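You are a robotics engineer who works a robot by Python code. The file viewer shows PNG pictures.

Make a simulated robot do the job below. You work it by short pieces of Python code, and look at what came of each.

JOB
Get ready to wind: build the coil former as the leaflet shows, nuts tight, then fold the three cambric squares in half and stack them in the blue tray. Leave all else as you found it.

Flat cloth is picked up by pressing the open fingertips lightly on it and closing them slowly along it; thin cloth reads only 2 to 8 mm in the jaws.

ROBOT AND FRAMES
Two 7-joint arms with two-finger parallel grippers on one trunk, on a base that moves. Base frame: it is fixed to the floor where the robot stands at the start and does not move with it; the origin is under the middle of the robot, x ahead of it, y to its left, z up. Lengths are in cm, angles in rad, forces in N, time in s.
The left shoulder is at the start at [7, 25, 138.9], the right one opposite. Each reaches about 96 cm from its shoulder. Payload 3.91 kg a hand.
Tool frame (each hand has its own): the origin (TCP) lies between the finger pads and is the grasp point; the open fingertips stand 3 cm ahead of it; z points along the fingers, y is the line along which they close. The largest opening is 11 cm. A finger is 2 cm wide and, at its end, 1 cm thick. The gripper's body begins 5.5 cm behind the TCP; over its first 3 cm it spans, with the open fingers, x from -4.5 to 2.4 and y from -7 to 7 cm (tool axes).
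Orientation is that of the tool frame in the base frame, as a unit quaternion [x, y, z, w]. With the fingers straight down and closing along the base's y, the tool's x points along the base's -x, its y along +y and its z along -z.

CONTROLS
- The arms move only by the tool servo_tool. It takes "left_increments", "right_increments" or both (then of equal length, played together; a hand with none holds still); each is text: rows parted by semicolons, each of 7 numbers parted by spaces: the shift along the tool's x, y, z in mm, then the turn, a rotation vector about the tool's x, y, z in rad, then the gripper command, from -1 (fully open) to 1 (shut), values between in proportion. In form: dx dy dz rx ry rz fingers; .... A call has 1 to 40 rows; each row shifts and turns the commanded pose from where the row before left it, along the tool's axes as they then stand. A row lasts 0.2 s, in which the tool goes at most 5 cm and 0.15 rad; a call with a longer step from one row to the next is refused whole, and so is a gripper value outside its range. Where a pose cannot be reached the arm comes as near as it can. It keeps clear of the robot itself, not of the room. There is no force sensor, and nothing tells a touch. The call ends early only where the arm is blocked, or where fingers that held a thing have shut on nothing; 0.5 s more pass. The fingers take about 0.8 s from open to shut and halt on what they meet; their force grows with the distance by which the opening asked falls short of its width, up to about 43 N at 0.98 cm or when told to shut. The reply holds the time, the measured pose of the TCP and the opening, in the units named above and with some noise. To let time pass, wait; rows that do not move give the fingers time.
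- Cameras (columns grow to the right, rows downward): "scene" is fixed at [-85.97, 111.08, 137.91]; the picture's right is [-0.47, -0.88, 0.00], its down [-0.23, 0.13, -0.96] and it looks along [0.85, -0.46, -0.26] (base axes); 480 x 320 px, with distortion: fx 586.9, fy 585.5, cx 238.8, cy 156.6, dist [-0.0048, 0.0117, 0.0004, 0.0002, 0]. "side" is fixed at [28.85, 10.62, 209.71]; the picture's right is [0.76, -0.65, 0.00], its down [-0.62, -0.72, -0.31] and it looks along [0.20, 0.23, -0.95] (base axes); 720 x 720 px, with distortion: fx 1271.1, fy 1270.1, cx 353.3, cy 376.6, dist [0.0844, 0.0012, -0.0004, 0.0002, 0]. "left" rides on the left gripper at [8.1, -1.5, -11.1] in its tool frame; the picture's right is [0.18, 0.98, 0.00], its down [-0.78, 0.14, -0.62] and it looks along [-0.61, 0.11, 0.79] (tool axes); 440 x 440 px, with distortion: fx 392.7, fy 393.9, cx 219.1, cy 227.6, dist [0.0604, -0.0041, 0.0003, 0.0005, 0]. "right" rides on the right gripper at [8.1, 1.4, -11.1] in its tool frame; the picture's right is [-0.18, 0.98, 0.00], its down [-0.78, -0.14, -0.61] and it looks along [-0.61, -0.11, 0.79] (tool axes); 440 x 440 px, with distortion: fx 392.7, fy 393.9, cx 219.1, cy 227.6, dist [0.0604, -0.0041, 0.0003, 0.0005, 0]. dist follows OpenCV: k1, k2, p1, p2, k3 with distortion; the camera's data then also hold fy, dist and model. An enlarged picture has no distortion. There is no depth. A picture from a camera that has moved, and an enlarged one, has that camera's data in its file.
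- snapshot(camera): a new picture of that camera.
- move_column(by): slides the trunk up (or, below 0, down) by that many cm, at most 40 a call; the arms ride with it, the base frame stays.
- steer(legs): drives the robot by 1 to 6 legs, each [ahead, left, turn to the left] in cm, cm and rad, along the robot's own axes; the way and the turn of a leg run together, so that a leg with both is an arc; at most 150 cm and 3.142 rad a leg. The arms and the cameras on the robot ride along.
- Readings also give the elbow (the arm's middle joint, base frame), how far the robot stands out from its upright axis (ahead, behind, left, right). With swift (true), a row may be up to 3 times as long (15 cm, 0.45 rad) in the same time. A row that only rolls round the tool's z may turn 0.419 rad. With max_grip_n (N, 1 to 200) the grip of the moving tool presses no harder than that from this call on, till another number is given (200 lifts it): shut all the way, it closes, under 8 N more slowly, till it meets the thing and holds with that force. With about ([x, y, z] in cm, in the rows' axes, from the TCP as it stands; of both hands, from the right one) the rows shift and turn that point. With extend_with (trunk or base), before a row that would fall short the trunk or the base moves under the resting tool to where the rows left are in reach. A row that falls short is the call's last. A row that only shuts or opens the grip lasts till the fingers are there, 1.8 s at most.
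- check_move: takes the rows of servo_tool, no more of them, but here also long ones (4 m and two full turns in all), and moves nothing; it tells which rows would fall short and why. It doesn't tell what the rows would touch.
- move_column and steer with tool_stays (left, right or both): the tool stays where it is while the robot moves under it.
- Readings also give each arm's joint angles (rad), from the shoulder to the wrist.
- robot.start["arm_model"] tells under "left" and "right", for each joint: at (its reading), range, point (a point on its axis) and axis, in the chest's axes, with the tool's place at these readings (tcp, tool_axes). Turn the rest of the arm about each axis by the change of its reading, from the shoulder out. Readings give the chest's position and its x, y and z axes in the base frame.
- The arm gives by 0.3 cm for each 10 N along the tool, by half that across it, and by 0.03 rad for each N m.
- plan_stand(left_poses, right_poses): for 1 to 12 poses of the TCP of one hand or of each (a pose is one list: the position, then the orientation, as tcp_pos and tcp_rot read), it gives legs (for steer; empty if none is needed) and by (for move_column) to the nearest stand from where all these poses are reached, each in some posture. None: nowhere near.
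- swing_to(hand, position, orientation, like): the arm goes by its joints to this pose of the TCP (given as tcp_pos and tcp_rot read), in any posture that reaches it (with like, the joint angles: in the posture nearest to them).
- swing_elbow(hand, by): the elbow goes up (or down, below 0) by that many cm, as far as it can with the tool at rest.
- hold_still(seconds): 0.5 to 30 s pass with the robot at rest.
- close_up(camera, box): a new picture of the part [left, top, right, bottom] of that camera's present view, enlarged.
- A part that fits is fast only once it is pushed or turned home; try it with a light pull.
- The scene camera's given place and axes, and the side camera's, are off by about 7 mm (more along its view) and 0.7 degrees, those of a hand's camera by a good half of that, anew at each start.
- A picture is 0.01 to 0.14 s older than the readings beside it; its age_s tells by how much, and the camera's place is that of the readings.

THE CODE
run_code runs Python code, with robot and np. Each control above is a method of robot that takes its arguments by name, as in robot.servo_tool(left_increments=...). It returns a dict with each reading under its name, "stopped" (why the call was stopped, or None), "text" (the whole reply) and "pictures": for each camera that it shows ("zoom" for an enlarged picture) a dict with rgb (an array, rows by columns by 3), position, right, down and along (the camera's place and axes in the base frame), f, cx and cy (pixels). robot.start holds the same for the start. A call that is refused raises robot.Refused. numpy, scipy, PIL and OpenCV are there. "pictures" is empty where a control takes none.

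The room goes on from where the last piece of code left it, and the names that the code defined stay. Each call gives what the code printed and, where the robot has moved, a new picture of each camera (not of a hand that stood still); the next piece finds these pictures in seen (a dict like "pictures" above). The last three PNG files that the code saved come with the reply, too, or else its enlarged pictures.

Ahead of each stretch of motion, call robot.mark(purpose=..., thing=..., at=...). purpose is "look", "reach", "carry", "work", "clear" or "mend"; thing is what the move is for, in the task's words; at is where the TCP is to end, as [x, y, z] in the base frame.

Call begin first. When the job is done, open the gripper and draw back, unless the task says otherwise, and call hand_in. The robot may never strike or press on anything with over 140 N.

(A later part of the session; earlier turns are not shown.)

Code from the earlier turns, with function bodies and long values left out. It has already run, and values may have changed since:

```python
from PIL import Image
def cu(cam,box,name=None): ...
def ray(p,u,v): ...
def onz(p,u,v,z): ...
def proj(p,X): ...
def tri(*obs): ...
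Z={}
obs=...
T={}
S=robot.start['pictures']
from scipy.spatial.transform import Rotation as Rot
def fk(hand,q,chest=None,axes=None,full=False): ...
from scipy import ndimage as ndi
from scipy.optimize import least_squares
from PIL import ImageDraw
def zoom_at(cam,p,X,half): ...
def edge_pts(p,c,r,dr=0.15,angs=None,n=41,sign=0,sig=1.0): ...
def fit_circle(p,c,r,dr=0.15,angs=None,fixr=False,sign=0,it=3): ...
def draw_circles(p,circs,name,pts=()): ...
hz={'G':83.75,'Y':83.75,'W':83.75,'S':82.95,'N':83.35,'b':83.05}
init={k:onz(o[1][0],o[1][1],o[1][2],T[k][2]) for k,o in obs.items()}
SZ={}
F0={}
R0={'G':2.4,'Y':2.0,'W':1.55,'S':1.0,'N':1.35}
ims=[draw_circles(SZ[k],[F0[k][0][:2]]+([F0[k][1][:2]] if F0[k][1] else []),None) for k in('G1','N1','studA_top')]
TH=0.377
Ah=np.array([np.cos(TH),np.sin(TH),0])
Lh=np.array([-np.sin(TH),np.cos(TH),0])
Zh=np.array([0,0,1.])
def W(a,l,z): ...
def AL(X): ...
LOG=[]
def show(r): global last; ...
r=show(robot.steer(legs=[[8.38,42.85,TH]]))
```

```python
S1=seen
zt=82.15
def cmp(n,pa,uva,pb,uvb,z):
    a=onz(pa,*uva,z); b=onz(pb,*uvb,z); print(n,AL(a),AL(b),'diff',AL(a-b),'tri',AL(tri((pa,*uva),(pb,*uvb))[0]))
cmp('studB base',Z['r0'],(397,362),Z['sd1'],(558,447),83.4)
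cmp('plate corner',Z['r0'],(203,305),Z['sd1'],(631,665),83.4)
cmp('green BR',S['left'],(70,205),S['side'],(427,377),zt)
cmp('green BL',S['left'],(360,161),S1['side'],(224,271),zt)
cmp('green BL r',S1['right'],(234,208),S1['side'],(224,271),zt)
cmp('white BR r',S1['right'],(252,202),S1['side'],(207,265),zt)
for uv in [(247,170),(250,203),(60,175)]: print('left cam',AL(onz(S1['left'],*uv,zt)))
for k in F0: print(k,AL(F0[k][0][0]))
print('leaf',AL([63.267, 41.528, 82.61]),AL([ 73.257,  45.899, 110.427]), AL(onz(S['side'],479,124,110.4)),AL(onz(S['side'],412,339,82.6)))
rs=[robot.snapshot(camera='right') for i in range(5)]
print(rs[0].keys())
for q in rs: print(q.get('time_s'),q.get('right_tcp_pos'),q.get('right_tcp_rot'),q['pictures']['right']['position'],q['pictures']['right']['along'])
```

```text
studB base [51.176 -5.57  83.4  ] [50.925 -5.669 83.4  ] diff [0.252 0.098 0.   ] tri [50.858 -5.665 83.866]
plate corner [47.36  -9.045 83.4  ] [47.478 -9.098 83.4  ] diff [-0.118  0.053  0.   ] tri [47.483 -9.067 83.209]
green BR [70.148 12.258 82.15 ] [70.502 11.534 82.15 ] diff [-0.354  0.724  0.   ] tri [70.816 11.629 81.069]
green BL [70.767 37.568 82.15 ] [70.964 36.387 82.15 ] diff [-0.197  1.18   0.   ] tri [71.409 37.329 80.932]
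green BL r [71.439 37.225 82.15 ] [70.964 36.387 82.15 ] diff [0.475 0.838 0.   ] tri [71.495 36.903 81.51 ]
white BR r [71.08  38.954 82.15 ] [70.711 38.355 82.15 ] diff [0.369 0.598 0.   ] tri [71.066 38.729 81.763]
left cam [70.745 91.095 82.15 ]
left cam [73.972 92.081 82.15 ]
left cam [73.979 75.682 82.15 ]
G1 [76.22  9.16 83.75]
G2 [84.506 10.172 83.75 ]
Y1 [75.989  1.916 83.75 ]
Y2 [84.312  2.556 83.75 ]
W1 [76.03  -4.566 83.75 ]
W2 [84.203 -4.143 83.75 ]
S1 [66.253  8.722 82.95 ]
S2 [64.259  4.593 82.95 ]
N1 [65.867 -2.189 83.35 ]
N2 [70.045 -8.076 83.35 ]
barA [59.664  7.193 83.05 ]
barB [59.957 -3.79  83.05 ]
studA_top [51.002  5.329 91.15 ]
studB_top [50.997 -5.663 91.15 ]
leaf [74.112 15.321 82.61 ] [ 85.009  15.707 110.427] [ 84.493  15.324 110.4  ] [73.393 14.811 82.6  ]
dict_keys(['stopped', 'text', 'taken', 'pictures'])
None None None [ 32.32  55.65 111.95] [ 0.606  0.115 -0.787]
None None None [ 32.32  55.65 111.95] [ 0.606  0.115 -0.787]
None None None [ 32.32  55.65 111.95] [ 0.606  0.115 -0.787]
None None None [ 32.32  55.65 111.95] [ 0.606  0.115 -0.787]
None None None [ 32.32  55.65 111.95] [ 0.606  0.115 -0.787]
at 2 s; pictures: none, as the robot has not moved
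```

```python
def pose_of(r,h):
    return np.array(r[h+'_tcp_pos'],float),Rot.from_quat(r[h+'_tcp_rot']).as_matrix()
def Rtool(yaw=0.,lean=None):
    R0_=np.stack([-Ah,Lh,-Zh],1)
    R=Rot.from_rotvec(Zh*yaw).as_matrix()@R0_
    if lean is not None: R=Rot.from_rotvec(lean).as_matrix()@R
    return R
def gcmd(w): return float(np.clip(1-2*w/11.,-1,1))
from scipy.spatial.transform import Slerp
from scipy.interpolate import PchipInterpolator, CubicSpline
CMD={h:pose_of(last,h)+(-1.0,) for h in('left','right')}
def rows_from(start,poses):
    p,R=start[0],start[1]; out=[]
    for p1,R1,g in poses:
        d=R.T@(p1-p)*10; w=Rot.from_matrix(R.T@R1).as_rotvec()
        out.append('%.3f %.3f %.3f %.5f %.5f %.5f %.4f'%(*d,*w,g)); p,R=p1,R1
    return '; '.join(out)
def path(start,wps,v=20.,w=0.6,n=None,ease=True):
    """smooth path through waypoints (p,R,g); v cm/s, w rad/s peak"""
    P=[start]+list(wps)
    seg=[max(np.linalg.norm(b[0]-a[0])/v,Rot.from_matrix(a[1].T@b[1]).magnitude()/w,1e-3) for a,b in zip(P[:-1],P[1:])]
    t=np.concatenate([[0],np.cumsum(seg)])
    pos=PchipInterpolator(t,np.array([AL(q[0]) for q in P])); sl=Slerp(t,Rot.from_matrix([q[1] for q in P]))
    if n is None: n=int(np.ceil(t[-1]*(1.3 if ease else 1.05)/0.2))
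    n=max(n,1); u=np.arange(1,n+1)/n
    if ease:
        a=0.22; vv=1/(1-a)
        u=np.where(u<a,vv*u*u/(2*a),np.where(u>1-a,1-vv*(1-u)**2/(2*a),vv*(u-a/2)))
    s=np.clip(u*t[-1],0,t[-1])
    return [(W(*pos(x)),sl(x).as_matrix(),float(np.interp(x,t,[q[2] for q in P]))) for x in s]
def go(right=None,left=None,check=False,**kw):
    a={}
    if right is not None: a['right_increments']=rows_from(CMD['right'],right)
    if left is not None: a['left_increments']=rows_from(CMD['left'],left)
    if check: 
        r=robot.check_move(**a); print(r['text']); return r
    r=robot.servo_tool(**a,**kw); show(r)
    for h,P in(('right',right),('left',left)):
        if P is not None:
            CMD[h]=P[-1]; p,R=pose_of(r,h)
            print(h,'err AL',AL(p-P[-1][0]),'rot',AL(Rot.from_matrix(R@P[-1][1].T).as_rotvec()))
    if r['stopped']: print(r['text'])
    return r
p,R=pose_of(last,'right')
for y in(-5.5,5.5):
    print(proj(S1['right'],[p+R@np.array([x,y,3.]) for x in(1,-1)]))
Z['fR1']=cu('right',[30,160,130,260],'a.png'); Z['fR2']=cu('right',[320,115,420,215],'b.png')
R90=Rtool(np.pi/2)
P1=path(CMD['right'],[(W(65,16,97),Rtool(1.0),gcmd(8)),(W(76.2,9.4,90.3),R90,gcmd(6.6))],v=20,w=0.55)
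print(len(P1)); go(right=P1,check=True)
```

```text
[[ 81.855 173.437]
 [ 99.805 212.748]]
[[358.293 128.112]
 [356.111 173.948]]
19
every row is in reach
at 2 s; pictures: scene, side, a.png, b.png
```

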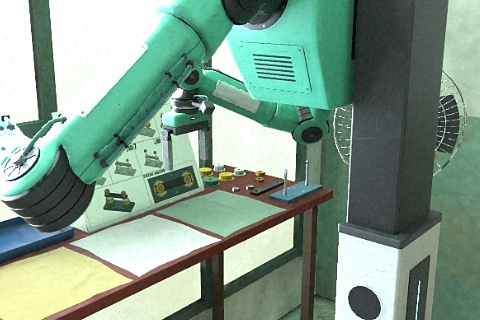

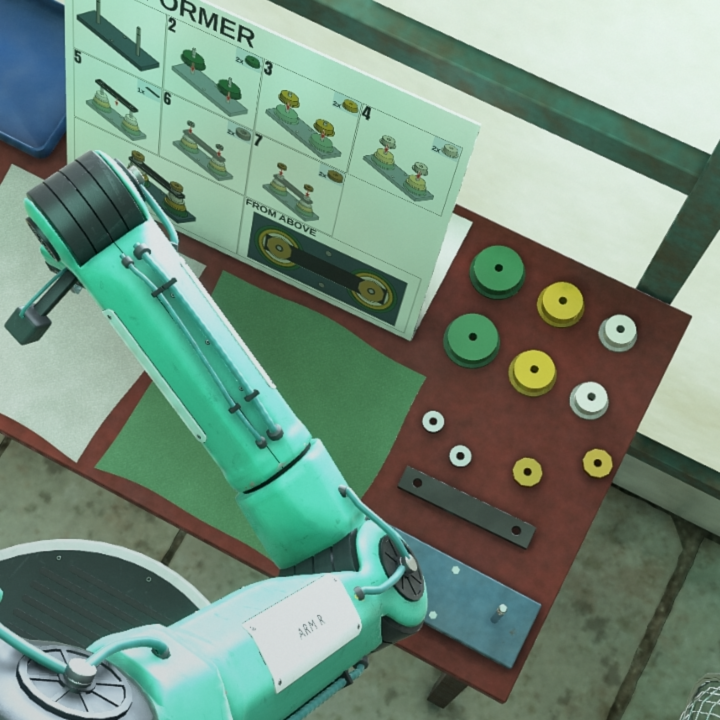

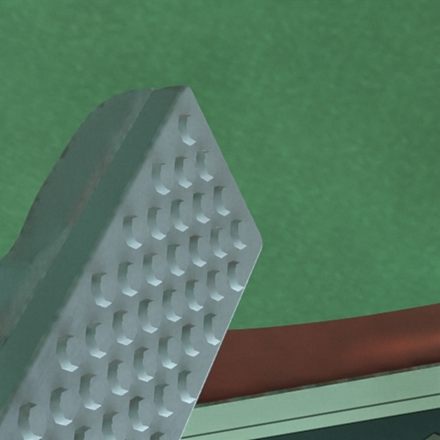

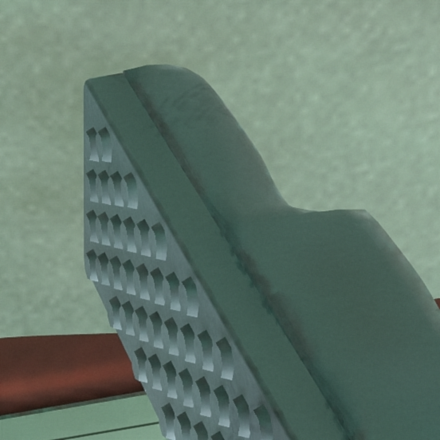

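```python
FING=[(last,Z['fR1'],Z['fR2'])]
robot.mark(purpose='reach',thing='green disc',at=list(W(76.2,9.4,90.3)))
r=go(right=P1)
```

```text
t 7.5 stopped None
left AL [ 62.957  87.24  100.24 ] [26.42, 104.29, 100.24] [-0.183, 0.983, 0.001, 0.001] grip 10.99 q [0.058, 0.885, -0.058, 1.855, 0.906, -1.758, 0.257] elbowAL [ 26.843  95.204 113.6  ]
right AL [76.166  9.229 90.29 ] [67.42, 36.62, 90.29] [0.827, -0.563, -0.001, 0.0] grip 6.61 q [0.885, 0.744, -1.285, 1.431, 1.105, -1.309, -0.899] elbowAL [ 46.873 -11.46  119.79 ]
base [0.51, 42.38, 0.371] chest [0.8, 42.73, 138.85]
right err AL [-0.034 -0.171 -0.01 ] rot [ 0.002  0.001 -0.002]
at 8 s; pictures: scene, right, side
```

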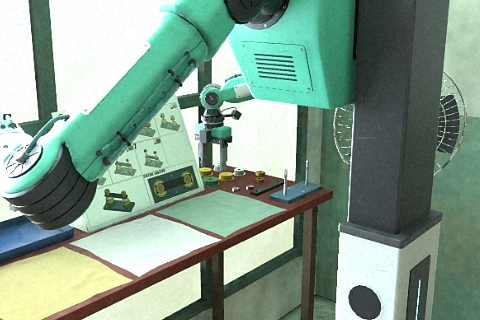

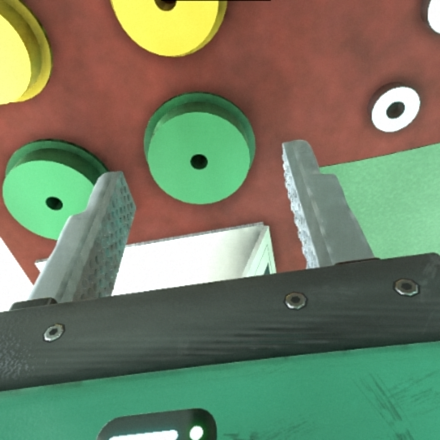

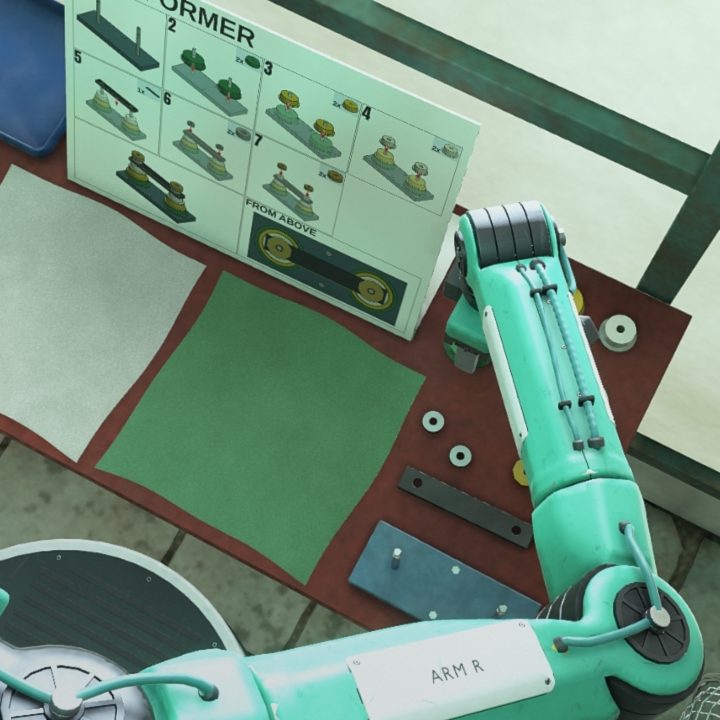

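```python
H1=dict(r=last,p=seen['right'])
im=Image.fromarray(S['right']['rgb']).crop((0,110,250,320)).resize((1000,840),Image.LANCZOS); im.save('a.png')
im=Image.fromarray(Z['sc3']['rgb']).resize((960,640),Image.LANCZOS); im.save('b.png')
im=Image.fromarray(Z['sdF']['rgb']).crop((500,500,720,720)).resize((660,660),Image.LANCZOS); im.save('c.png')
```

```text
at 8 s; pictures: a.png, b.png, c.png
```

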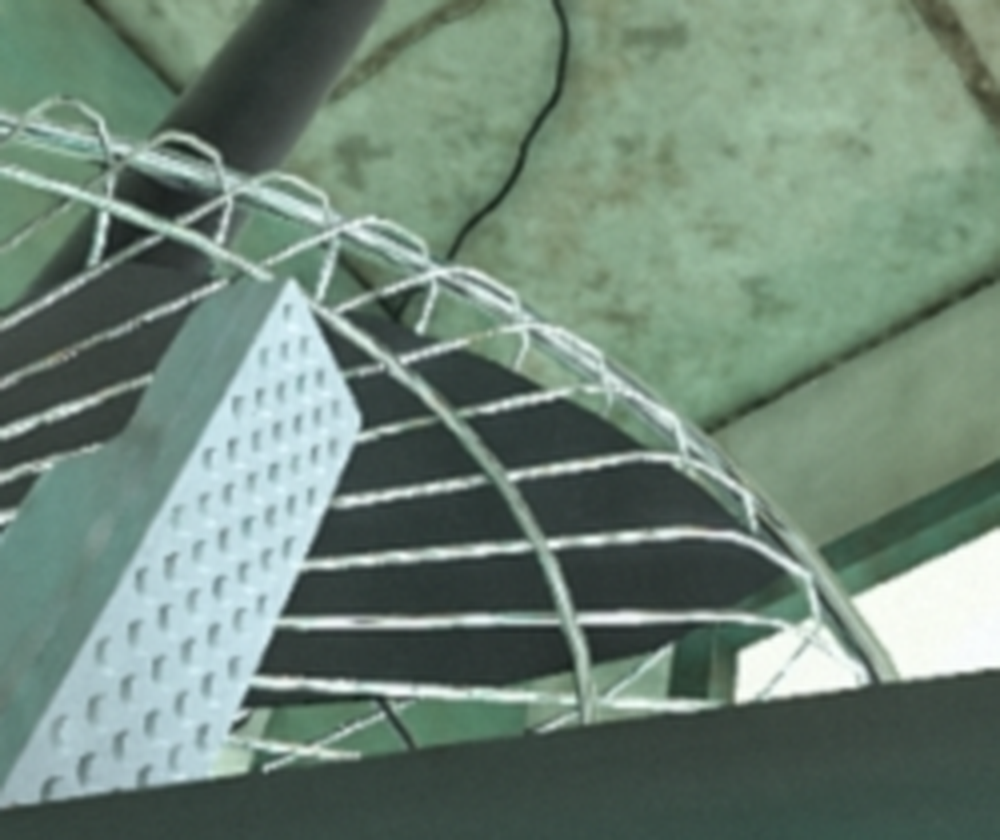

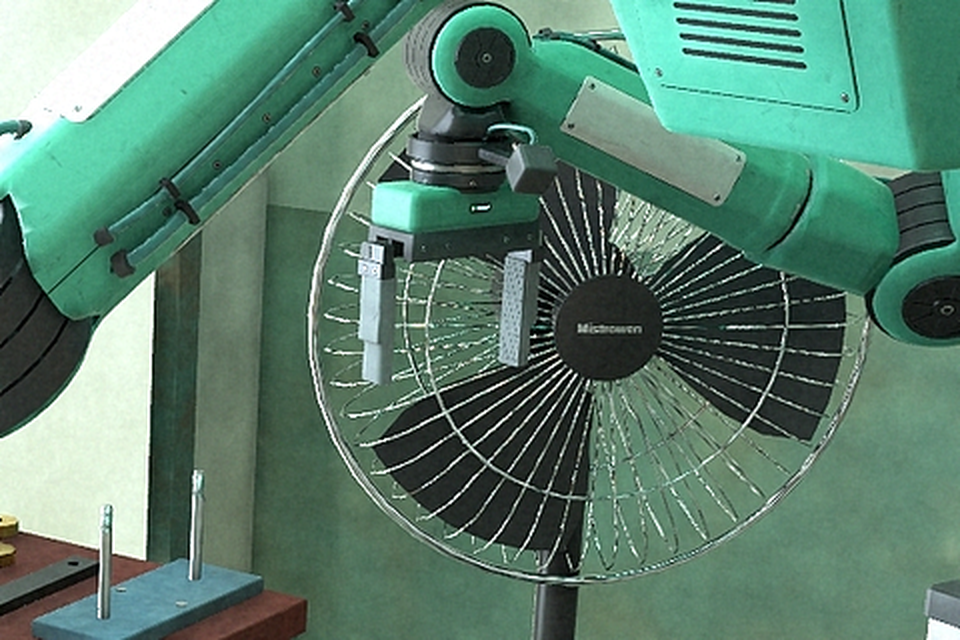

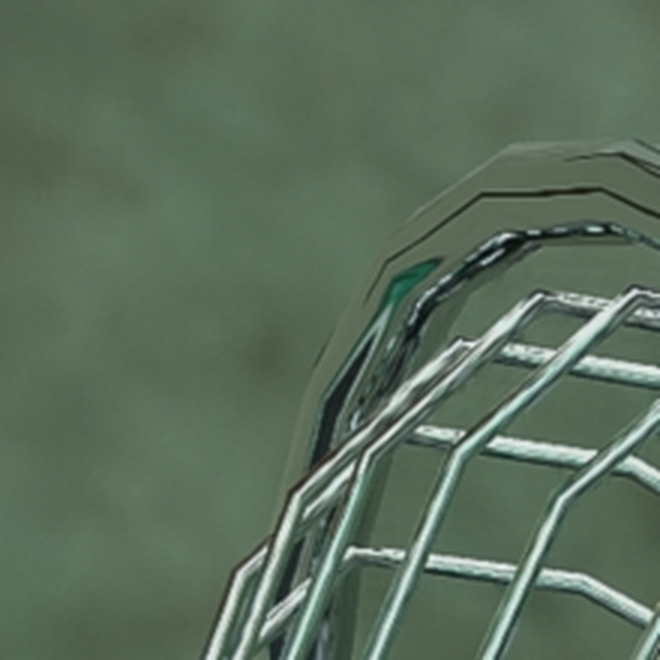

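```python
rim=[(Z['sc3'],np.array([(312,320),(325,240),(365,160),(415,105),(335,425),(400,515),(480,565),(580,583),(700,560),(800,485),(860,370),(600,35)])/2.),
     (S['right'],np.array([(0,122),(200,180),(400,248),(600,362),(740,480),(830,590),(885,675)])/4.+[0,110]),
     (Z['sdF'],np.array([(300,560),(340,400),(420,265),(520,190),(620,180)])/3.+500)]
def fanres(x):
    c=x[:3]; n=np.array([np.cos(x[3])*np.cos(x[4]),np.sin(x[3])*np.cos(x[4]),np.sin(x[4])])
    e1=np.cross(n,Zh); e1/=np.linalg.norm(e1); e2=np.cross(n,e1); a=np.linspace(0,2*np.pi,1500)
    C=c+x[5]*(np.cos(a)[:,None]*e1+np.sin(a)[:,None]*e2); out=[]
    for p,uvs in rim:
        for uv in uvs:
            o,rr=ray(p,*uv); d=C-o; out.append(np.min(np.linalg.norm(np.cross(d,rr),axis=1)))
    return np.array(out+[x[4]*3])
s=least_squares(fanres,[47,-19,99,2.3,0,20],diff_step=1e-3); FAN=s.x
n=np.array([np.cos(FAN[3]),np.sin(FAN[3]),0]); print(FAN,np.abs(s.fun).max(),'centre AL',AL(FAN[:3]),'normal AL',AL(n))
# fingertip zooms + part zooms
def finger_zooms(h,r,p):
    P,R=pose_of(r,h); w=r[h+'_grip_width']; out=[]
    for sgn in(-1,1):
        out.append(zoom_at(h,p,P+R@np.array([0,sgn*w/2-(0.5 if h=='right' else 0),2.8]),45))
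    return out
a,b=finger_zooms('right',last,seen['right']); FING.append((last,a,b))
Image.fromarray(np.hstack([a['rgb'],b['rgb']])).save('a.png')
Image.fromarray(np.hstack([Z['fR1']['rgb'],Z['fR2']['rgb']])).save('b.png')
draw_circles(seen['right'],[(F0[k][1][0],F0[k][1][1]) for k in('G1','G2','Y1','Y2','S1','S2')],'c.png')
```

```text
[ 50.273 -20.267  98.83    2.66    0.116  20.657] 0.840460613589538 centre AL [ 39.281 -37.351  98.83 ] normal AL [-0.653  0.757  0.   ]
at 8 s; pictures: a.png, b.png, c.png
```

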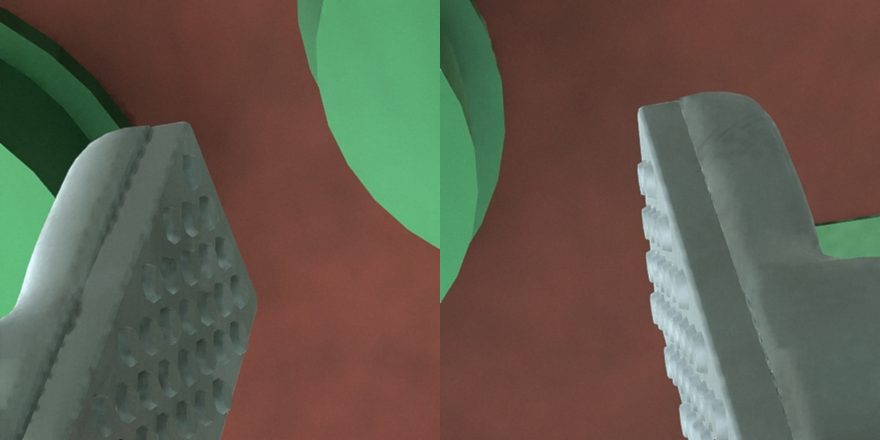

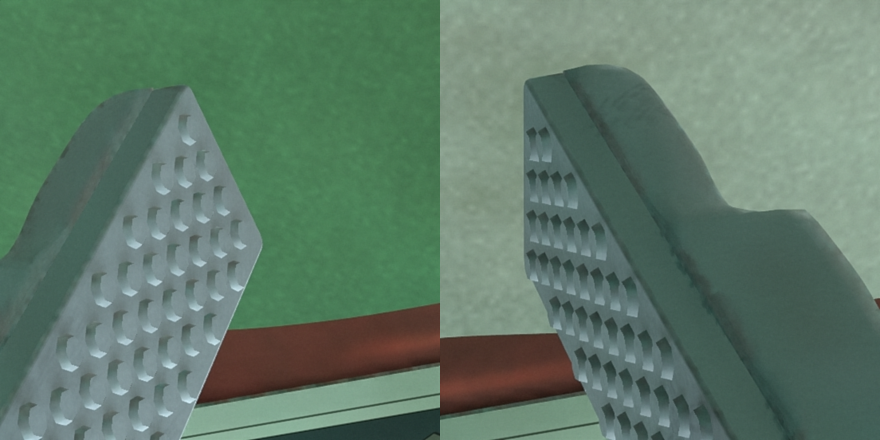

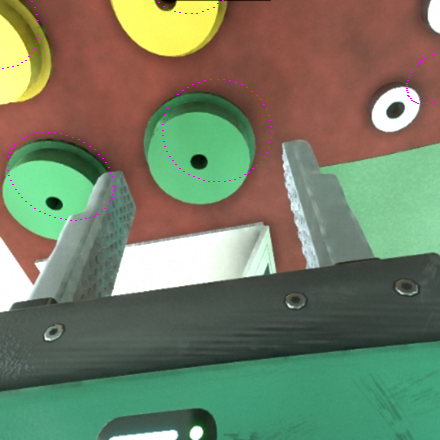

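```python
def camR(p): 
    M=np.stack([p['right'],p['down'],p['along']],1); u,_,vt=np.linalg.svd(M); return u@vt
for r_,p_ in[(robot.start,S['right']),(LOG[0],S1['right']),(last,seen['right'])]:
    P,R=pose_of(r_,'right'); print(R.T@(p_['position']-P),(R.T@camR(p_)).T.ravel())
for r_,p_ in[(robot.start,S['left']),(LOG[0],S1['left'])]:
    P,R=pose_of(r_,'left'); print(R.T@(p_['position']-P),(R.T@camR(p_)).T.ravel())
def nomN(h,sets):
    ps=[];Rs=[]
    for r_,p_ in sets:
        P,R=pose_of(r_,h); ps.append(R.T@(p_['position']-P)); Rs.append(R.T@camR(p_))
    return np.mean(ps,0),Rot.from_matrix(Rs).mean().as_matrix()
NOM={'right':nomN('right',[(robot.start,S['right']),(LOG[0],S1['right']),(last,seen['right'])]),'left':nomN('left',[(robot.start,S['left']),(LOG[0],S1['left'])])}
def ndir(p,u,v):
    o,rr=ray(p,u,v); c=camR(p).T@rr; return c[:2]/c[2]
FOBS=[(ndir(FING[0][1],190,85.5),1,-1,10.99),(ndir(FING[0][1],263,244),-1,-1,10.99),(ndir(FING[0][2],85,80),1,1,10.99),(ndir(FING[0][2],85,275),-1,1,10.99),
      (ndir(FING[1][1],189,121),1,-1,6.61),(ndir(FING[1][1],257,303),-1,-1,6.61),(ndir(FING[1][2],199,107),1,1,6.61)]
def fres(x,h='right',OB=None):
    t=NOM[h][0]+x[:3]; Rc=NOM[h][1]@Rot.from_rotvec(x[3:6]).as_matrix(); out=[]
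    for d,sx,sy,w in (OB or FOBS):
        c=Rc.T@(np.array([sx*x[7],sy*(w/2+x[6]),3.0])-t); out+=list((c[:2]/c[2]-d)/0.0012)
    return np.array(out+list(x[:3]/0.4)+list(x[3:6]/0.007)+[x[6]/0.1,(x[7]-1)/0.06])
s=least_squares(fres,[0,0,0,0,0,0,0,1]); print(s.x,s.fun); print(np.sqrt(np.diag(np.linalg.inv(s.jac.T@s.jac))))
HE={'right':s.x.copy()}
def corr(p,h='right'):
    """picture with the corrected hand-eye"""
    x=HE[h]; Rc=camR(p); Rt=Rc@NOM[h][1].T; q=dict(p)
    q['position']=np.array(p['position'])+Rt@x[:3]; R2=Rc@Rot.from_rotvec(x[3:6]).as_matrix()
    q['right'],q['down'],q['along']=R2.T; return q
pc=corr(seen['right'])
for k,uv,z in[('G1',(199,161),83.75),('G2',(54,203),83.75),('S1',(395,109),82.95)]:
    c=onz(pc,*uv,z); zp=corr(zoom_at('right',pc,c,75 if k[0]=='G' else 40))
    f=fit_circle(zp,c,F0[k][1][1],0.25); print(k,AL(f[0]),f[1:],'side',AL(F0[k][1][0]),F0[k][1][1]); 
    if k=='G1': draw_circles(zp,[f[:2]],'a.png')
    sc=F0[k][1][1]/f[1]; print('  3D',AL(pc['position']+(f[0]-pc['position'])*sc))
```

```text
[  8.081   1.434 -11.026] [-0.176  0.984 -0.    -0.776 -0.139 -0.616 -0.606 -0.108  0.788]
[  8.097   1.437 -11.06 ] [-0.176  0.984 -0.001 -0.775 -0.139 -0.616 -0.607 -0.108  0.787]
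[  8.062   1.52  -11.042] [-0.177  0.984  0.001 -0.776 -0.139 -0.616 -0.606 -0.11   0.788]
[  8.173  -1.524 -11.006] [ 0.18   0.984 -0.    -0.775  0.141 -0.616 -0.606  0.111  0.788]
[  8.167  -1.476 -10.956] [ 0.18   0.984  0.001 -0.775  0.143 -0.616 -0.606  0.11   0.788]
[ 0.357  0.709 -0.605  0.003 -0.004  0.005  0.095  0.993] [-1.863 -1.461  0.269  0.318 -0.225  1.013 -0.124 -1.836  0.191 -0.284  1.527  1.039  0.396  1.143  0.893  1.772 -1.512  0.398 -0.604  0.704  0.954 -0.121]
[0.109 0.099 0.112 0.006 0.005 0.002 0.031 0.011]
G1 [76.804 10.268 83.75 ] (np.float64(2.6283958854244234), 0.006138857679160559, 0.9111111111111111) side [76.221  9.16  83.75 ] 2.594520536892559
  3D [76.767 10.146 83.984]
G2 [85.237 11.345 83.75 ] (np.float64(2.6596878233705836), 0.011847849811721378, 0.6666666666666666) side [84.506 10.173 83.75 ] 2.59606479692053
  3D [84.967 11.093 84.185]
S1 [66.842  9.761 82.95 ] (np.float64(1.0989049222591447), 0.0027393108488458218, 1.0) side [66.253  8.722 82.95 ] 1.1016890914335242
  3D [66.824  9.784 82.902]
at 8 s; pictures: a.png
```

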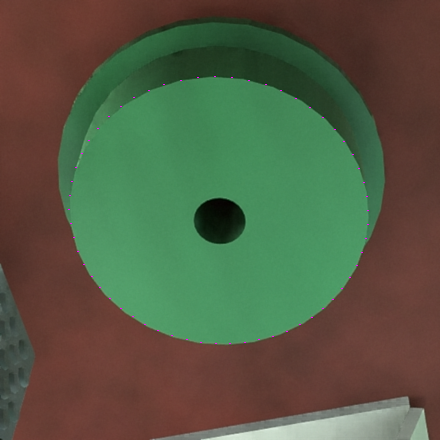

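```python
VIEWS={'side':dict(kind='side',p=S['side']),'scene':dict(kind='scene',p=S['scene'])}
MEAS=[]   # view, point, ndir, sigma
def addm(v,k,p,u,vv,sig): MEAS.append((v,k,ndir(p,u,vv),sig))
for k in F0:
    if k=='studB_top': continue
    addm('side',k,SZ[k],*proj(SZ[k],F0[k][0][0])[0],0.0001)
f=fit_circle(SZ['studB_top'],F0['studB_top'][0][0],0.3,0.05,sign=-1,fixr=True); print(AL(f[0]),f[1:]); F0['studB_top']=(f,None)
addm('side','studB_top',SZ['studB_top'],*proj(SZ['studB_top'],f[0])[0],0.0001)
for k,o in obs.items():
    addm('scene',k,*o[0],0.0003)
    if k not in F0: addm('side',k,*o[1],0.0003)
VIEWS['r0']=dict(kind='right',p=S['right']); addm('r0','studB_bot',Z['r0'],397,362,0.003)
VIEWS['h1']=dict(kind='right',p=H1['p'])
def meas_hole(view,k,c,r=0.45,half=37,h='right',dr=0.15,sign=1,cam=None,save=None):
    pv=VIEWS[view]['p']; pc=cpic(view) if 'BAx' in globals() and view in BAidx else corr(pv,h)
    zp0=zoom_at(h,pc,c,half); zp=dict(zp0); 
    for a in('position','right','down','along'): zp[a]=pc[a]
    f=fit_circle(zp,c,r,dr,sign=sign)
    print(view,k,AL(f[0]),np.round(f[1:],3))
    if f[3]>0.6: addm(view,k,zp,*proj(zp,f[0])[0],0.0005)
    return draw_circles(zp,[f[:2]],save)
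ims=[meas_hole('h1','G1',W(76.80,10.27,83.75)),meas_hole('h1','G2',onz(pc,54,203,83.75)),meas_hole('h1','S1',W(66.84,9.76,82.95))]
for k,uv,rr in[('Y1',(166,0),2.097)]:
    c=onz(pc,*uv,83.75); zp=corr(robot.close_up(camera='right',box=[100,0,240,140])['pictures']['zoom'])
    f=fit_circle(zp,c,rr,0.3,fixr=True); print(k,AL(f[0]),f[1:]); ims.append(draw_circles(zp,[f[:2]],None)); addm('h1',k,zp,*proj(zp,f[0])[0],0.001)
Image.fromarray(np.vstack([np.hstack([np.array(i) for i in ims[:2]]),np.hstack([np.array(i) for i in ims[2:]])])).save('a.png')
def zclass(k):
    if k.startswith('stud'): return 'stud'+k[5:]
    if k.startswith('bolt'): return 'bolt'
    if k.startswith('bar'): return 'bar'
    if k[0] in'GYW' and len(k)==2: return 'disc'
    if k[0] in'SN' and len(k)==2: return k[0]
    return k
def xyclass(k): return k[:5] if k.startswith('stud') else k
PT0={k:v.copy() for k,v in T.items()}; PT0['G2']=init['G2'].copy()
def run_ba(verbose=True):
    global BAx,BAidx,PT,HE
    names=sorted({m[1] for m in MEAS}); xy=sorted({xyclass(k) for k in names}); zc=sorted({zclass(k) for k in names})
    vs=list(VIEWS); BAidx={v:8+6*i for i,v in enumerate(vs)}; o=8+6*len(vs)
    ixy={k:o+2*i for i,k in enumerate(xy)}; o+=2*len(xy); iz={k:o+i for i,k in enumerate(zc)}; o+=len(zc)
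    x0=np.zeros(o); x0[:8]=HE['right']
    for k in names: x0[ixy[xyclass(k)]:ixy[xyclass(k)]+2]=PT0[k][:2]; x0[iz[zclass(k)]]=PT0[k][2]
    base={v:(np.array(VIEWS[v]['p']['position']),camR(VIEWS[v]['p'])) for v in vs}
    def cam(x,v):
        t,Rc=base[v]; e=x[BAidx[v]:BAidx[v]+6]; Re=Rot.from_rotvec(e[3:]).as_matrix()
        if VIEWS[v]['kind']=='right':
            Rt=Rc@NOM['right'][1].T; tcp=t-Rt@NOM['right'][0]
            return tcp+e[:3]+Re@Rt@(NOM['right'][0]+x[:3]), Re@Rc@Rot.from_rotvec(x[3:6]).as_matrix()
        return t+e[:3],Re@Rc
    pt=lambda x,k:np.array([x[ixy[xyclass(k)]],x[ixy[xyclass(k)]+1],x[iz[zclass(k)]]])
    def res(x):
        C={v:cam(x,v) for v in vs}; out=list(fres(x[:8])*np.r_[np.ones(2*len(FOBS))*0.7,np.ones(8)])
        for v,k,d,sg in MEAS:
            c=C[v][1].T@(pt(x,k)-C[v][0]); out+=list((c[:2]/c[2]-d)/sg)
        for v in vs:
            e=x[BAidx[v]:BAidx[v]+6]
            out+=list(e[:3]/VIEWS[v].get('st',0.15 if v!='r0' else 0.5))+list(e[3:]/0.004) if VIEWS[v]['kind']=='right' else list(e[:3]/0.8)+list(e[3:]/0.012)
        return np.array(out)
    s=least_squares(res,x0,x_scale='jac',loss='soft_l1',f_scale=2); BAx=s.x; HE['right']=s.x[:8].copy()
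    PT={k:pt(s.x,k) for k in names}; PT0.update(PT)
    for v in vs: VIEWS[v]['cam']=cam(s.x,v)
    if verbose:
        print('HE',s.x[:8],'cost',s.cost,len(s.fun)-o)
        for v in vs: print(v,AL(s.x[BAidx[v]:BAidx[v]+3]),AL(s.x[BAidx[v]+3:BAidx[v]+6])*1000)
        n0=2*len(FOBS)+8
        for i,m in enumerate(MEAS):
            e=s.fun[n0+2*i:n0+2*i+2]
            if np.abs(e).max()>3: print('  big',m[0],m[1],e)
        for k in names: print(k,AL(PT[k]),end='; ')
        print()
def cpic(v,p=None):
    q=dict(p if p is not None else VIEWS[v]['p']); t,Rc=VIEWS[v]['cam']; q['position']=t; q['right'],q['down'],q['along']=Rc.T; return q
run_ba()
```

```text
[50.964 -5.665 91.15 ] (0.3, 0.00380164381667078, 0.7555555555555555)
h1 G1 [76.794 10.274 83.75 ] [0.457 0.001 1.   ]
h1 G2 [85.237 11.342 83.75 ] [0.46  0.002 1.   ]
h1 S1 [66.841  9.762 82.95 ] [0.44  0.001 1.   ]
Y1 [76.542  2.986 83.75 ] (2.097, 0.010277804562046855, 0.6590909090909091)
HE [ 0.372  0.547 -0.568  0.002  0.005  0.006  0.079  0.991] cost 11.764949891736945 55
side [-0.114  0.381 -0.435] [ 3.604 -6.213  4.853]
scene [ 0.046  0.48  -0.507] [-2.995  0.803 -4.768]
r0 [ 0.038 -0.128 -0.005] [-0.146 -0.039 -0.13 ]
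h1 [-0.001 -0.018  0.032] [-0.02   2.395  1.702]
G1 [76.734 10.192 83.932]; G2 [85.027 11.249 83.932]; N1 [66.464 -1.176 83.448]; N2 [70.661 -7.028 83.448]; S1 [66.807  9.713 83.05 ]; S2 [64.831  5.583 83.05 ]; W1 [76.595 -3.499 83.932]; W2 [84.766 -3.04  83.932]; Y1 [76.529  2.97  83.932]; Y2 [84.853  3.646 83.932]; barA [60.237  8.156 83.122]; barB [60.573 -2.799 83.122]; bolt1 [54.063  0.739 83.529]; bolt2 [49.081  0.732 83.529]; studA_bot [51.548  6.223 83.435]; studA_top [51.548  6.223 91.168]; studB_bot [51.556 -4.739 83.435]; studB_top [51.556 -4.739 91.168];
at 8 s; pictures: a.png
```

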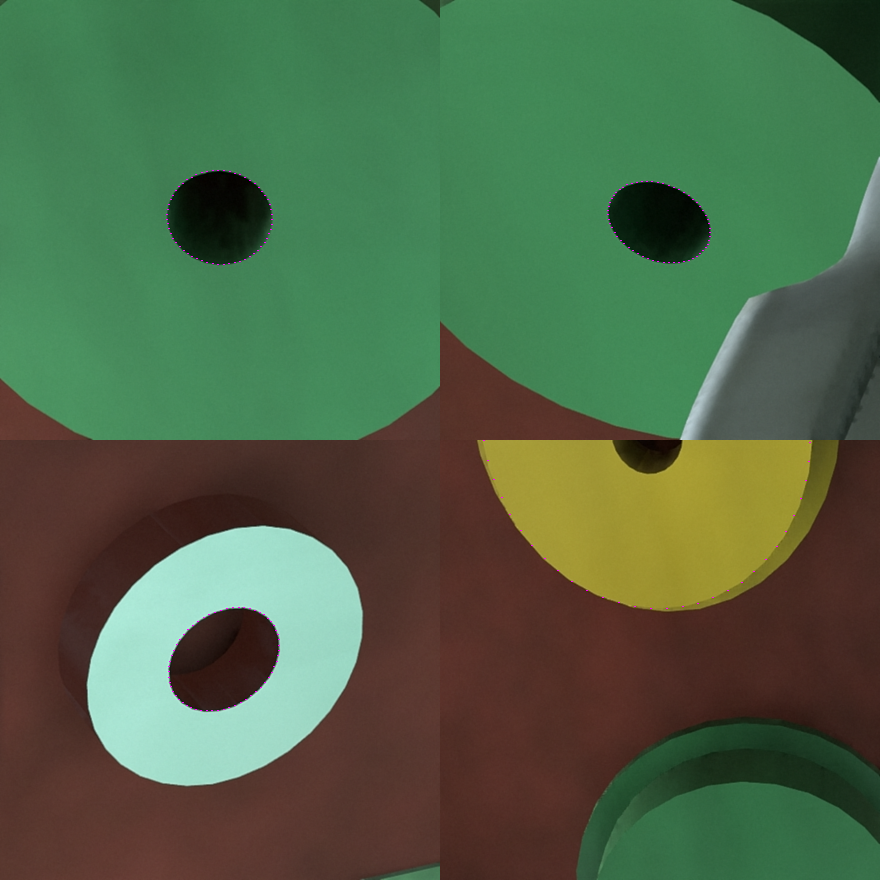

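```python
zt=82.3
ph=cpic('h1')
print('leaflet corner',AL(onz(ph,269,226,82.4)),AL(onz(cpic('side'),412,339,82.4)),'top',AL(tri((cpic('side'),479,124),(cpic('scene'),175.5,92))[0]))
def sync(h='right',r=None):
    r=r or last; p,R=pose_of(r,h); CMD[h]=(p,CMD[h][1],CMD[h][2])
sync()
tg=PT['G1'].copy(); tg[2]=zt+3.55
robot.mark(purpose='reach',thing='green disc',at=list(tg))
P=path(CMD['right'],[(tg+[0,0,2.4],R90,gcmd(6.6)),(tg,R90,gcmd(6.6))],v=8)
r=go(right=P)
```

```text
leaflet corner [73.574 16.218 82.4  ] [74.018 15.869 82.4  ] top [ 84.681  16.201 110.556]
t 8.8 stopped None
left AL [ 62.961  87.249 100.24 ] [26.42, 104.3, 100.24] [-0.183, 0.983, 0.001, 0.001] grip 10.99 q [0.058, 0.887, -0.056, 1.855, 0.906, -1.758, 0.257] elbowAL [ 26.843  95.204 113.6  ]
right AL [76.66  10.259 85.92 ] [67.5, 37.76, 85.92] [0.827, -0.563, -0.001, 0.0] grip 6.61 q [0.864, 0.675, -1.323, 1.318, 1.087, -1.234, -0.92] elbowAL [ 47.673  -9.411 118.09 ]
base [0.51, 42.38, 0.371] chest [0.81, 42.74, 138.78]
right err AL [-0.073  0.067  0.07 ] rot [ 0.002  0.001 -0.002]
at 9 s; pictures: scene, right, side
```

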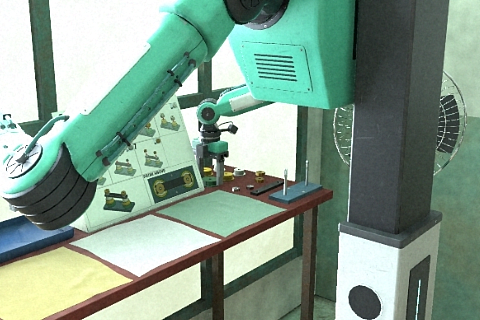

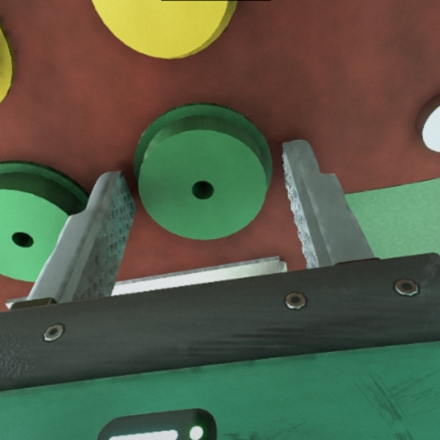

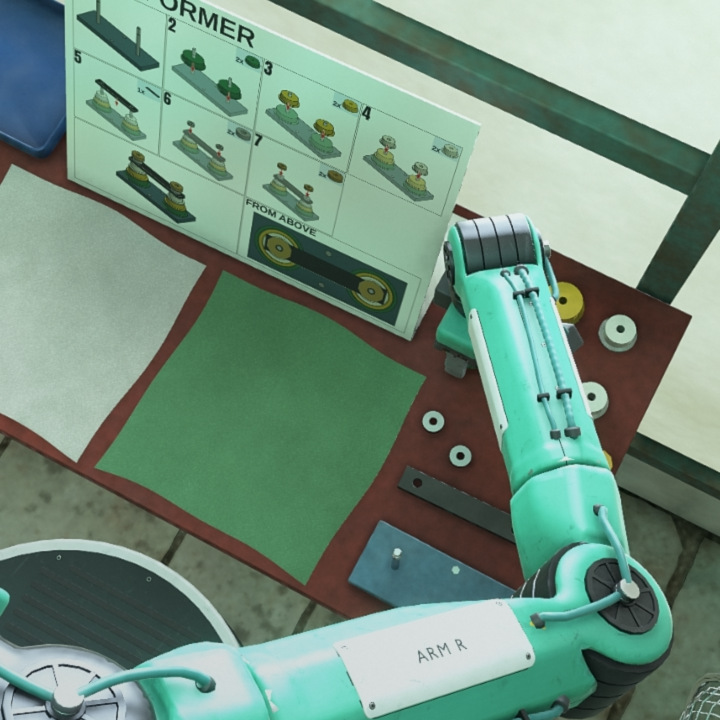

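```python
def sheet(ims,name='a.png',cols=2):
    A=[np.array(i.resize((440,440))) if i.size!=(440,440) else np.array(i) for i in ims]
    while len(A)%cols: A.append(np.zeros_like(A[0]))
    Image.fromarray(np.vstack([np.hstack(A[i:i+cols]) for i in range(0,len(A),cols)])).save(name)
VIEWS['h2']=dict(kind='right',p=seen['right'])
ims=[meas_hole('h2','G1',PT['G1']),meas_hole('h2','G2',PT['G2'])]
run_ba()
def tool_of(p,h='right'):
    Rt=camR(p)@NOM[h][1].T; return np.array(p['position'])-Rt@NOM[h][0],Rt
robot.mark(purpose='reach',thing='green disc',at=list(tg))
r=go(right=[(CMD['right'][0],CMD['right'][1],1.0)],max_grip_n=15)
```

```text
h2 G1 [76.753 10.183 83.932] [0.452 0.001 1.   ]
h2 G2 [85.066 11.25  83.932] [0.454 0.001 1.   ]
HE [ 0.369  0.545 -0.567  0.002  0.005  0.006  0.078  0.991] cost 11.791730648235072 59
side [-0.108  0.368 -0.427] [ 3.584 -6.247  4.976]
scene [ 0.04   0.459 -0.503] [-3.019  0.766 -4.671]
r0 [ 0.05  -0.141 -0.   ] [-0.156 -0.055 -0.148]
h1 [ 0.006 -0.029  0.045] [-0.041  2.19   1.837]
h2 [-0.008  0.013 -0.013] [-0.022  0.331 -0.273]
G1 [76.741 10.181 83.943]; G2 [85.035 11.24  83.943]; N1 [66.473 -1.187 83.459]; N2 [70.67  -7.039 83.459]; S1 [66.814  9.702 83.061]; S2 [64.839  5.571 83.061]; W1 [76.604 -3.51  83.943]; W2 [84.775 -3.049 83.943]; Y1 [76.537  2.96  83.943]; Y2 [84.861  3.636 83.943]; barA [60.245  8.144 83.132]; barB [60.583 -2.811 83.132]; bolt1 [54.072  0.726 83.539]; bolt2 [49.09   0.719 83.539]; studA_bot [51.557  6.209 83.445]; studA_top [51.557  6.209 91.178]; studB_bot [51.566 -4.752 83.445]; studB_top [51.566 -4.752 91.178]; 
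t 10.4 stopped None
left AL [ 62.97   87.246 100.23 ] [26.43, 104.3, 100.23] [-0.183, 0.983, 0.001, 0.001] grip 10.99 q [0.058, 0.887, -0.056, 1.855, 0.906, -1.758, 0.257] elbowAL [ 26.843  95.204 113.6  ]
right AL [76.694 10.235 85.9  ] [67.54, 37.75, 85.9] [0.827, -0.563, -0.002, 0.0] grip 5.14 q [0.862, 0.675, -1.321, 1.316, 1.089, -1.234, -0.922] elbowAL [ 47.701  -9.314 118.1  ]
base [0.51, 42.38, 0.371] chest [0.82, 42.74, 138.78]
right err AL [-0.04   0.043  0.05 ] rot [ 0.003  0.002 -0.002]
at 10 s; pictures: scene, right, side, 059_zoom.png, 060_zoom.png
```

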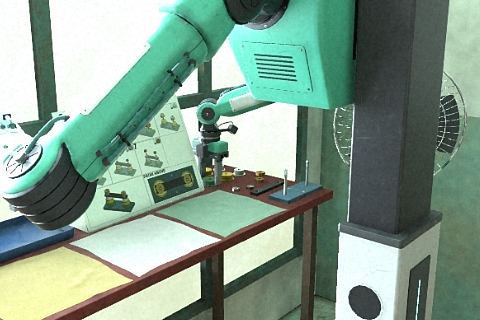

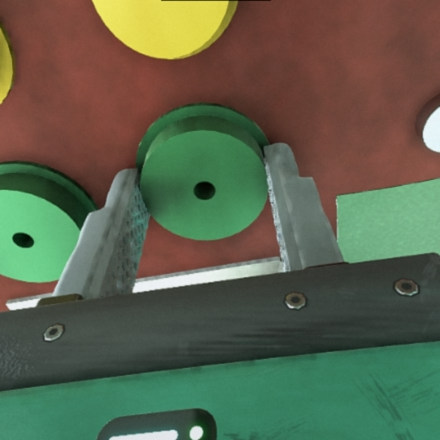

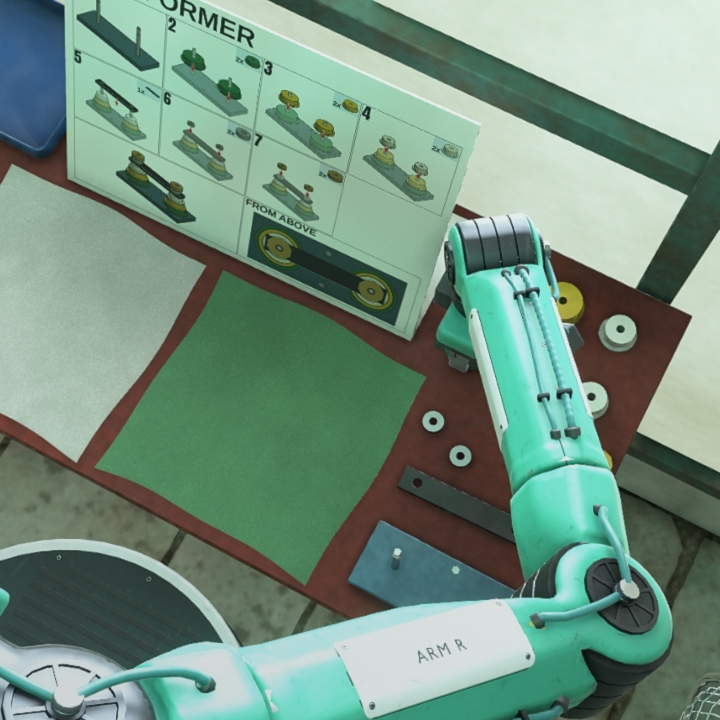

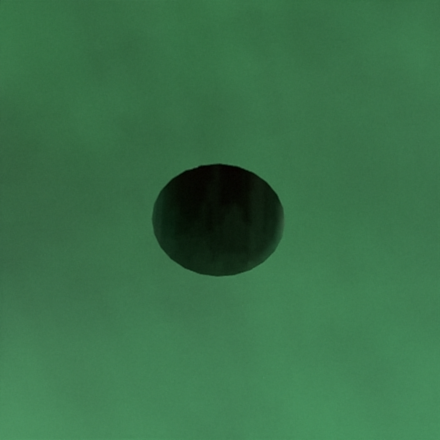

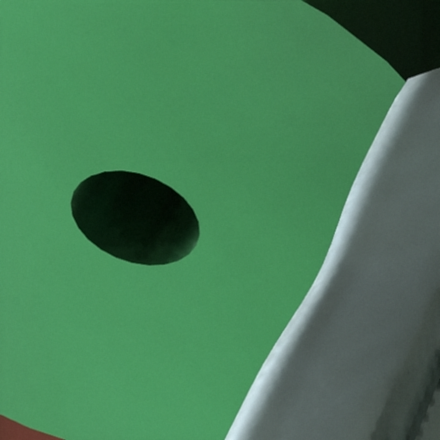

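```python
def tool_cam(p,h='right'):
    """picture expressed in the (true) tool frame, rotated so that z is up"""
    x=HE[h]; F=np.diag([1,-1,-1.]); q=dict(p); q['position']=F@(NOM[h][0]+x[:3]); Rc=F@NOM[h][1]@Rot.from_rotvec(x[3:6]).as_matrix()
    q['right'],q['down'],q['along']=Rc.T; return q
FF=np.diag([1,-1,-1.])
def held(ztool,r=0.45,guess=(0,0),h='right',p=None,dr=0.2,half=37,sign=1):
    """centre of the held part's hole in the tool frame, its top face being ztool ahead of the TCP"""
    p=p or seen[h]; c=FF@np.array([guess[0],guess[1],ztool])
    zp=tool_cam(zoom_at(h,tool_cam(p,h),c,half),h); f=fit_circle(zp,c,r,dr,sign=sign)
    print('held',FF@f[0],np.round(f[1:],3)); return FF@f[0],draw_circles(zp,[f[:2]],None)
ztop=tool_of(seen['right'])[0][2]+BAx[BAidx['h2']+2]-PT['G1'][2]
hG,im=held(ztop); sheet([im],cols=1)
tB=PT['studB_top']
def tcp_for(stud,hp,zbot,thick,R=R90):
    X=np.array([stud[0],stud[1],zbot+thick]); return X-R@hp
hov=tcp_for(tB,hG,tB[2]+1.5,1.6); print(AL(hov))
sync()
p0=CMD['right'][0]
P=path(CMD['right'],[(p0+W(-0.5,-0.3,3),R90,1.),(W(63,1,95.3),R90,1.),(hov,R90,1.)],v=20)
robot.mark(purpose='carry',thing='green disc',at=list(hov))
r=go(right=P)
```

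```text
held [ 0.051 -0.019  1.913] [0.451 0.001 1.   ]
[51.547 -4.701 96.192]
t 13.0 stopped None
left AL [ 62.976  87.179 100.26 ] [26.46, 104.24, 100.26] [-0.183, 0.983, 0.001, 0.001] grip 10.99 q [0.063, 0.885, -0.059, 1.852, 0.906, -1.759, 0.257] elbowAL [ 26.93  95.18 113.62]
right AL [51.546 -4.846 96.15 ] [49.71, 14.47, 96.15] [0.828, -0.561, -0.002, -0.002] grip 5.14 q [0.62, 1.464, -1.293, 2.108, 1.105, -1.054, -0.827] elbowAL [ 26.643 -25.284 134.09 ]
base [0.51, 42.38, 0.371] chest [0.69, 42.6, 138.79]
right err AL [-0.001 -0.145 -0.042] rot [ 0.006 -0.001  0.003]
at 13 s; pictures: scene, right, side, a.png
```

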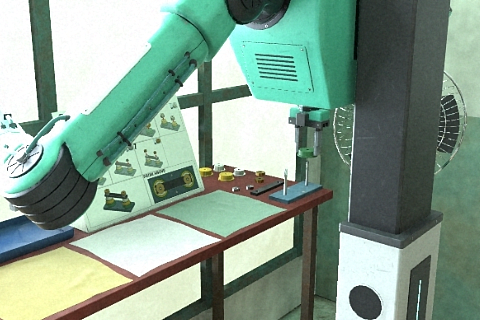

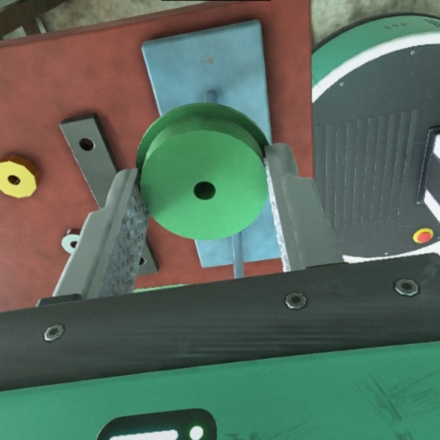

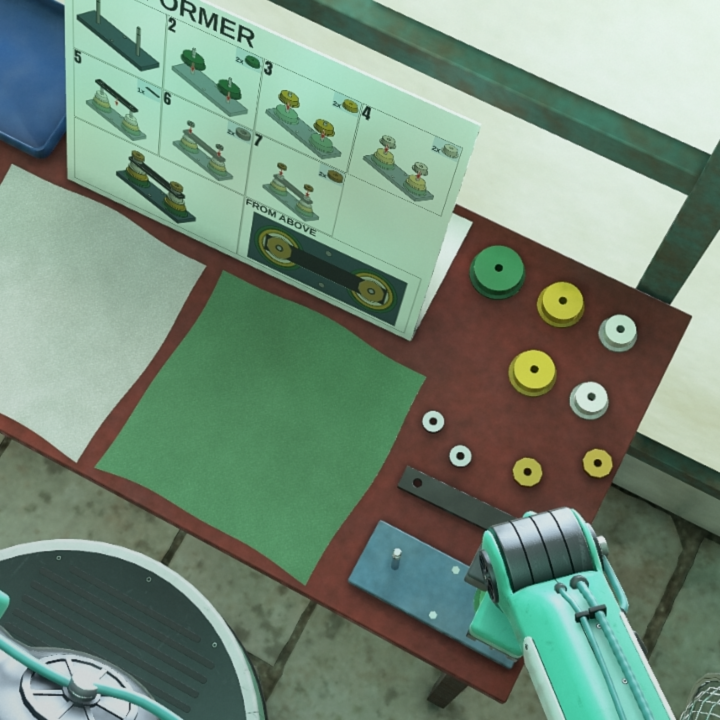

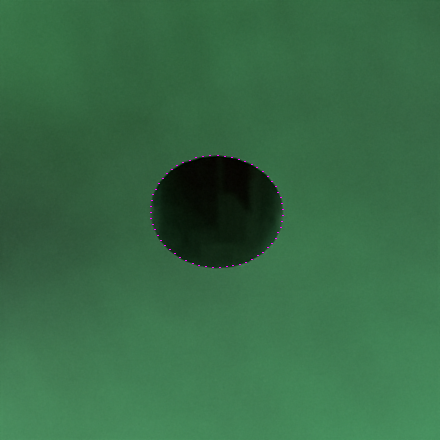

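```python
VIEWS['h3']=dict(kind='right',p=seen['right'],st=0.25)
ims=[meas_hole('h3','barB',PT['barB'],0.48,dr=0.25,sign=0),meas_hole('h3','N1',PT['N1'],0.43,dr=0.25)]
pc=corr(seen['right'])
for k in('studB_bot','studA_bot'):
    Z['h3'+k]=zoom_at('right',pc,PT[k],37); ims.append(draw_circles(corr(Z['h3'+k]),[(PT[k],0.4)],None,[PT[k]]))
hG2,im=held(hG[2]); ims.append(im)
sheet(ims,cols=3)
zs=zoom_at('scene',cpic('scene'),PT['studB_top'],40); Z['h3sc']=zs
im=draw_circles(cpic('scene',zs),[(PT['studB_top'],0.3)],None); im.resize((960,640),Image.LANCZOS).save('b.png')
```

```text
h3 barB [60.367 -2.98  83.132] [0.487 0.004 0.9  ]
h3 N1 [66.404 -1.139 83.459] [0.411 0.039 0.289]
held [ 0.051 -0.017  1.913] [0.452 0.001 1.   ]
at 13 s; pictures: a.png, b.png
```

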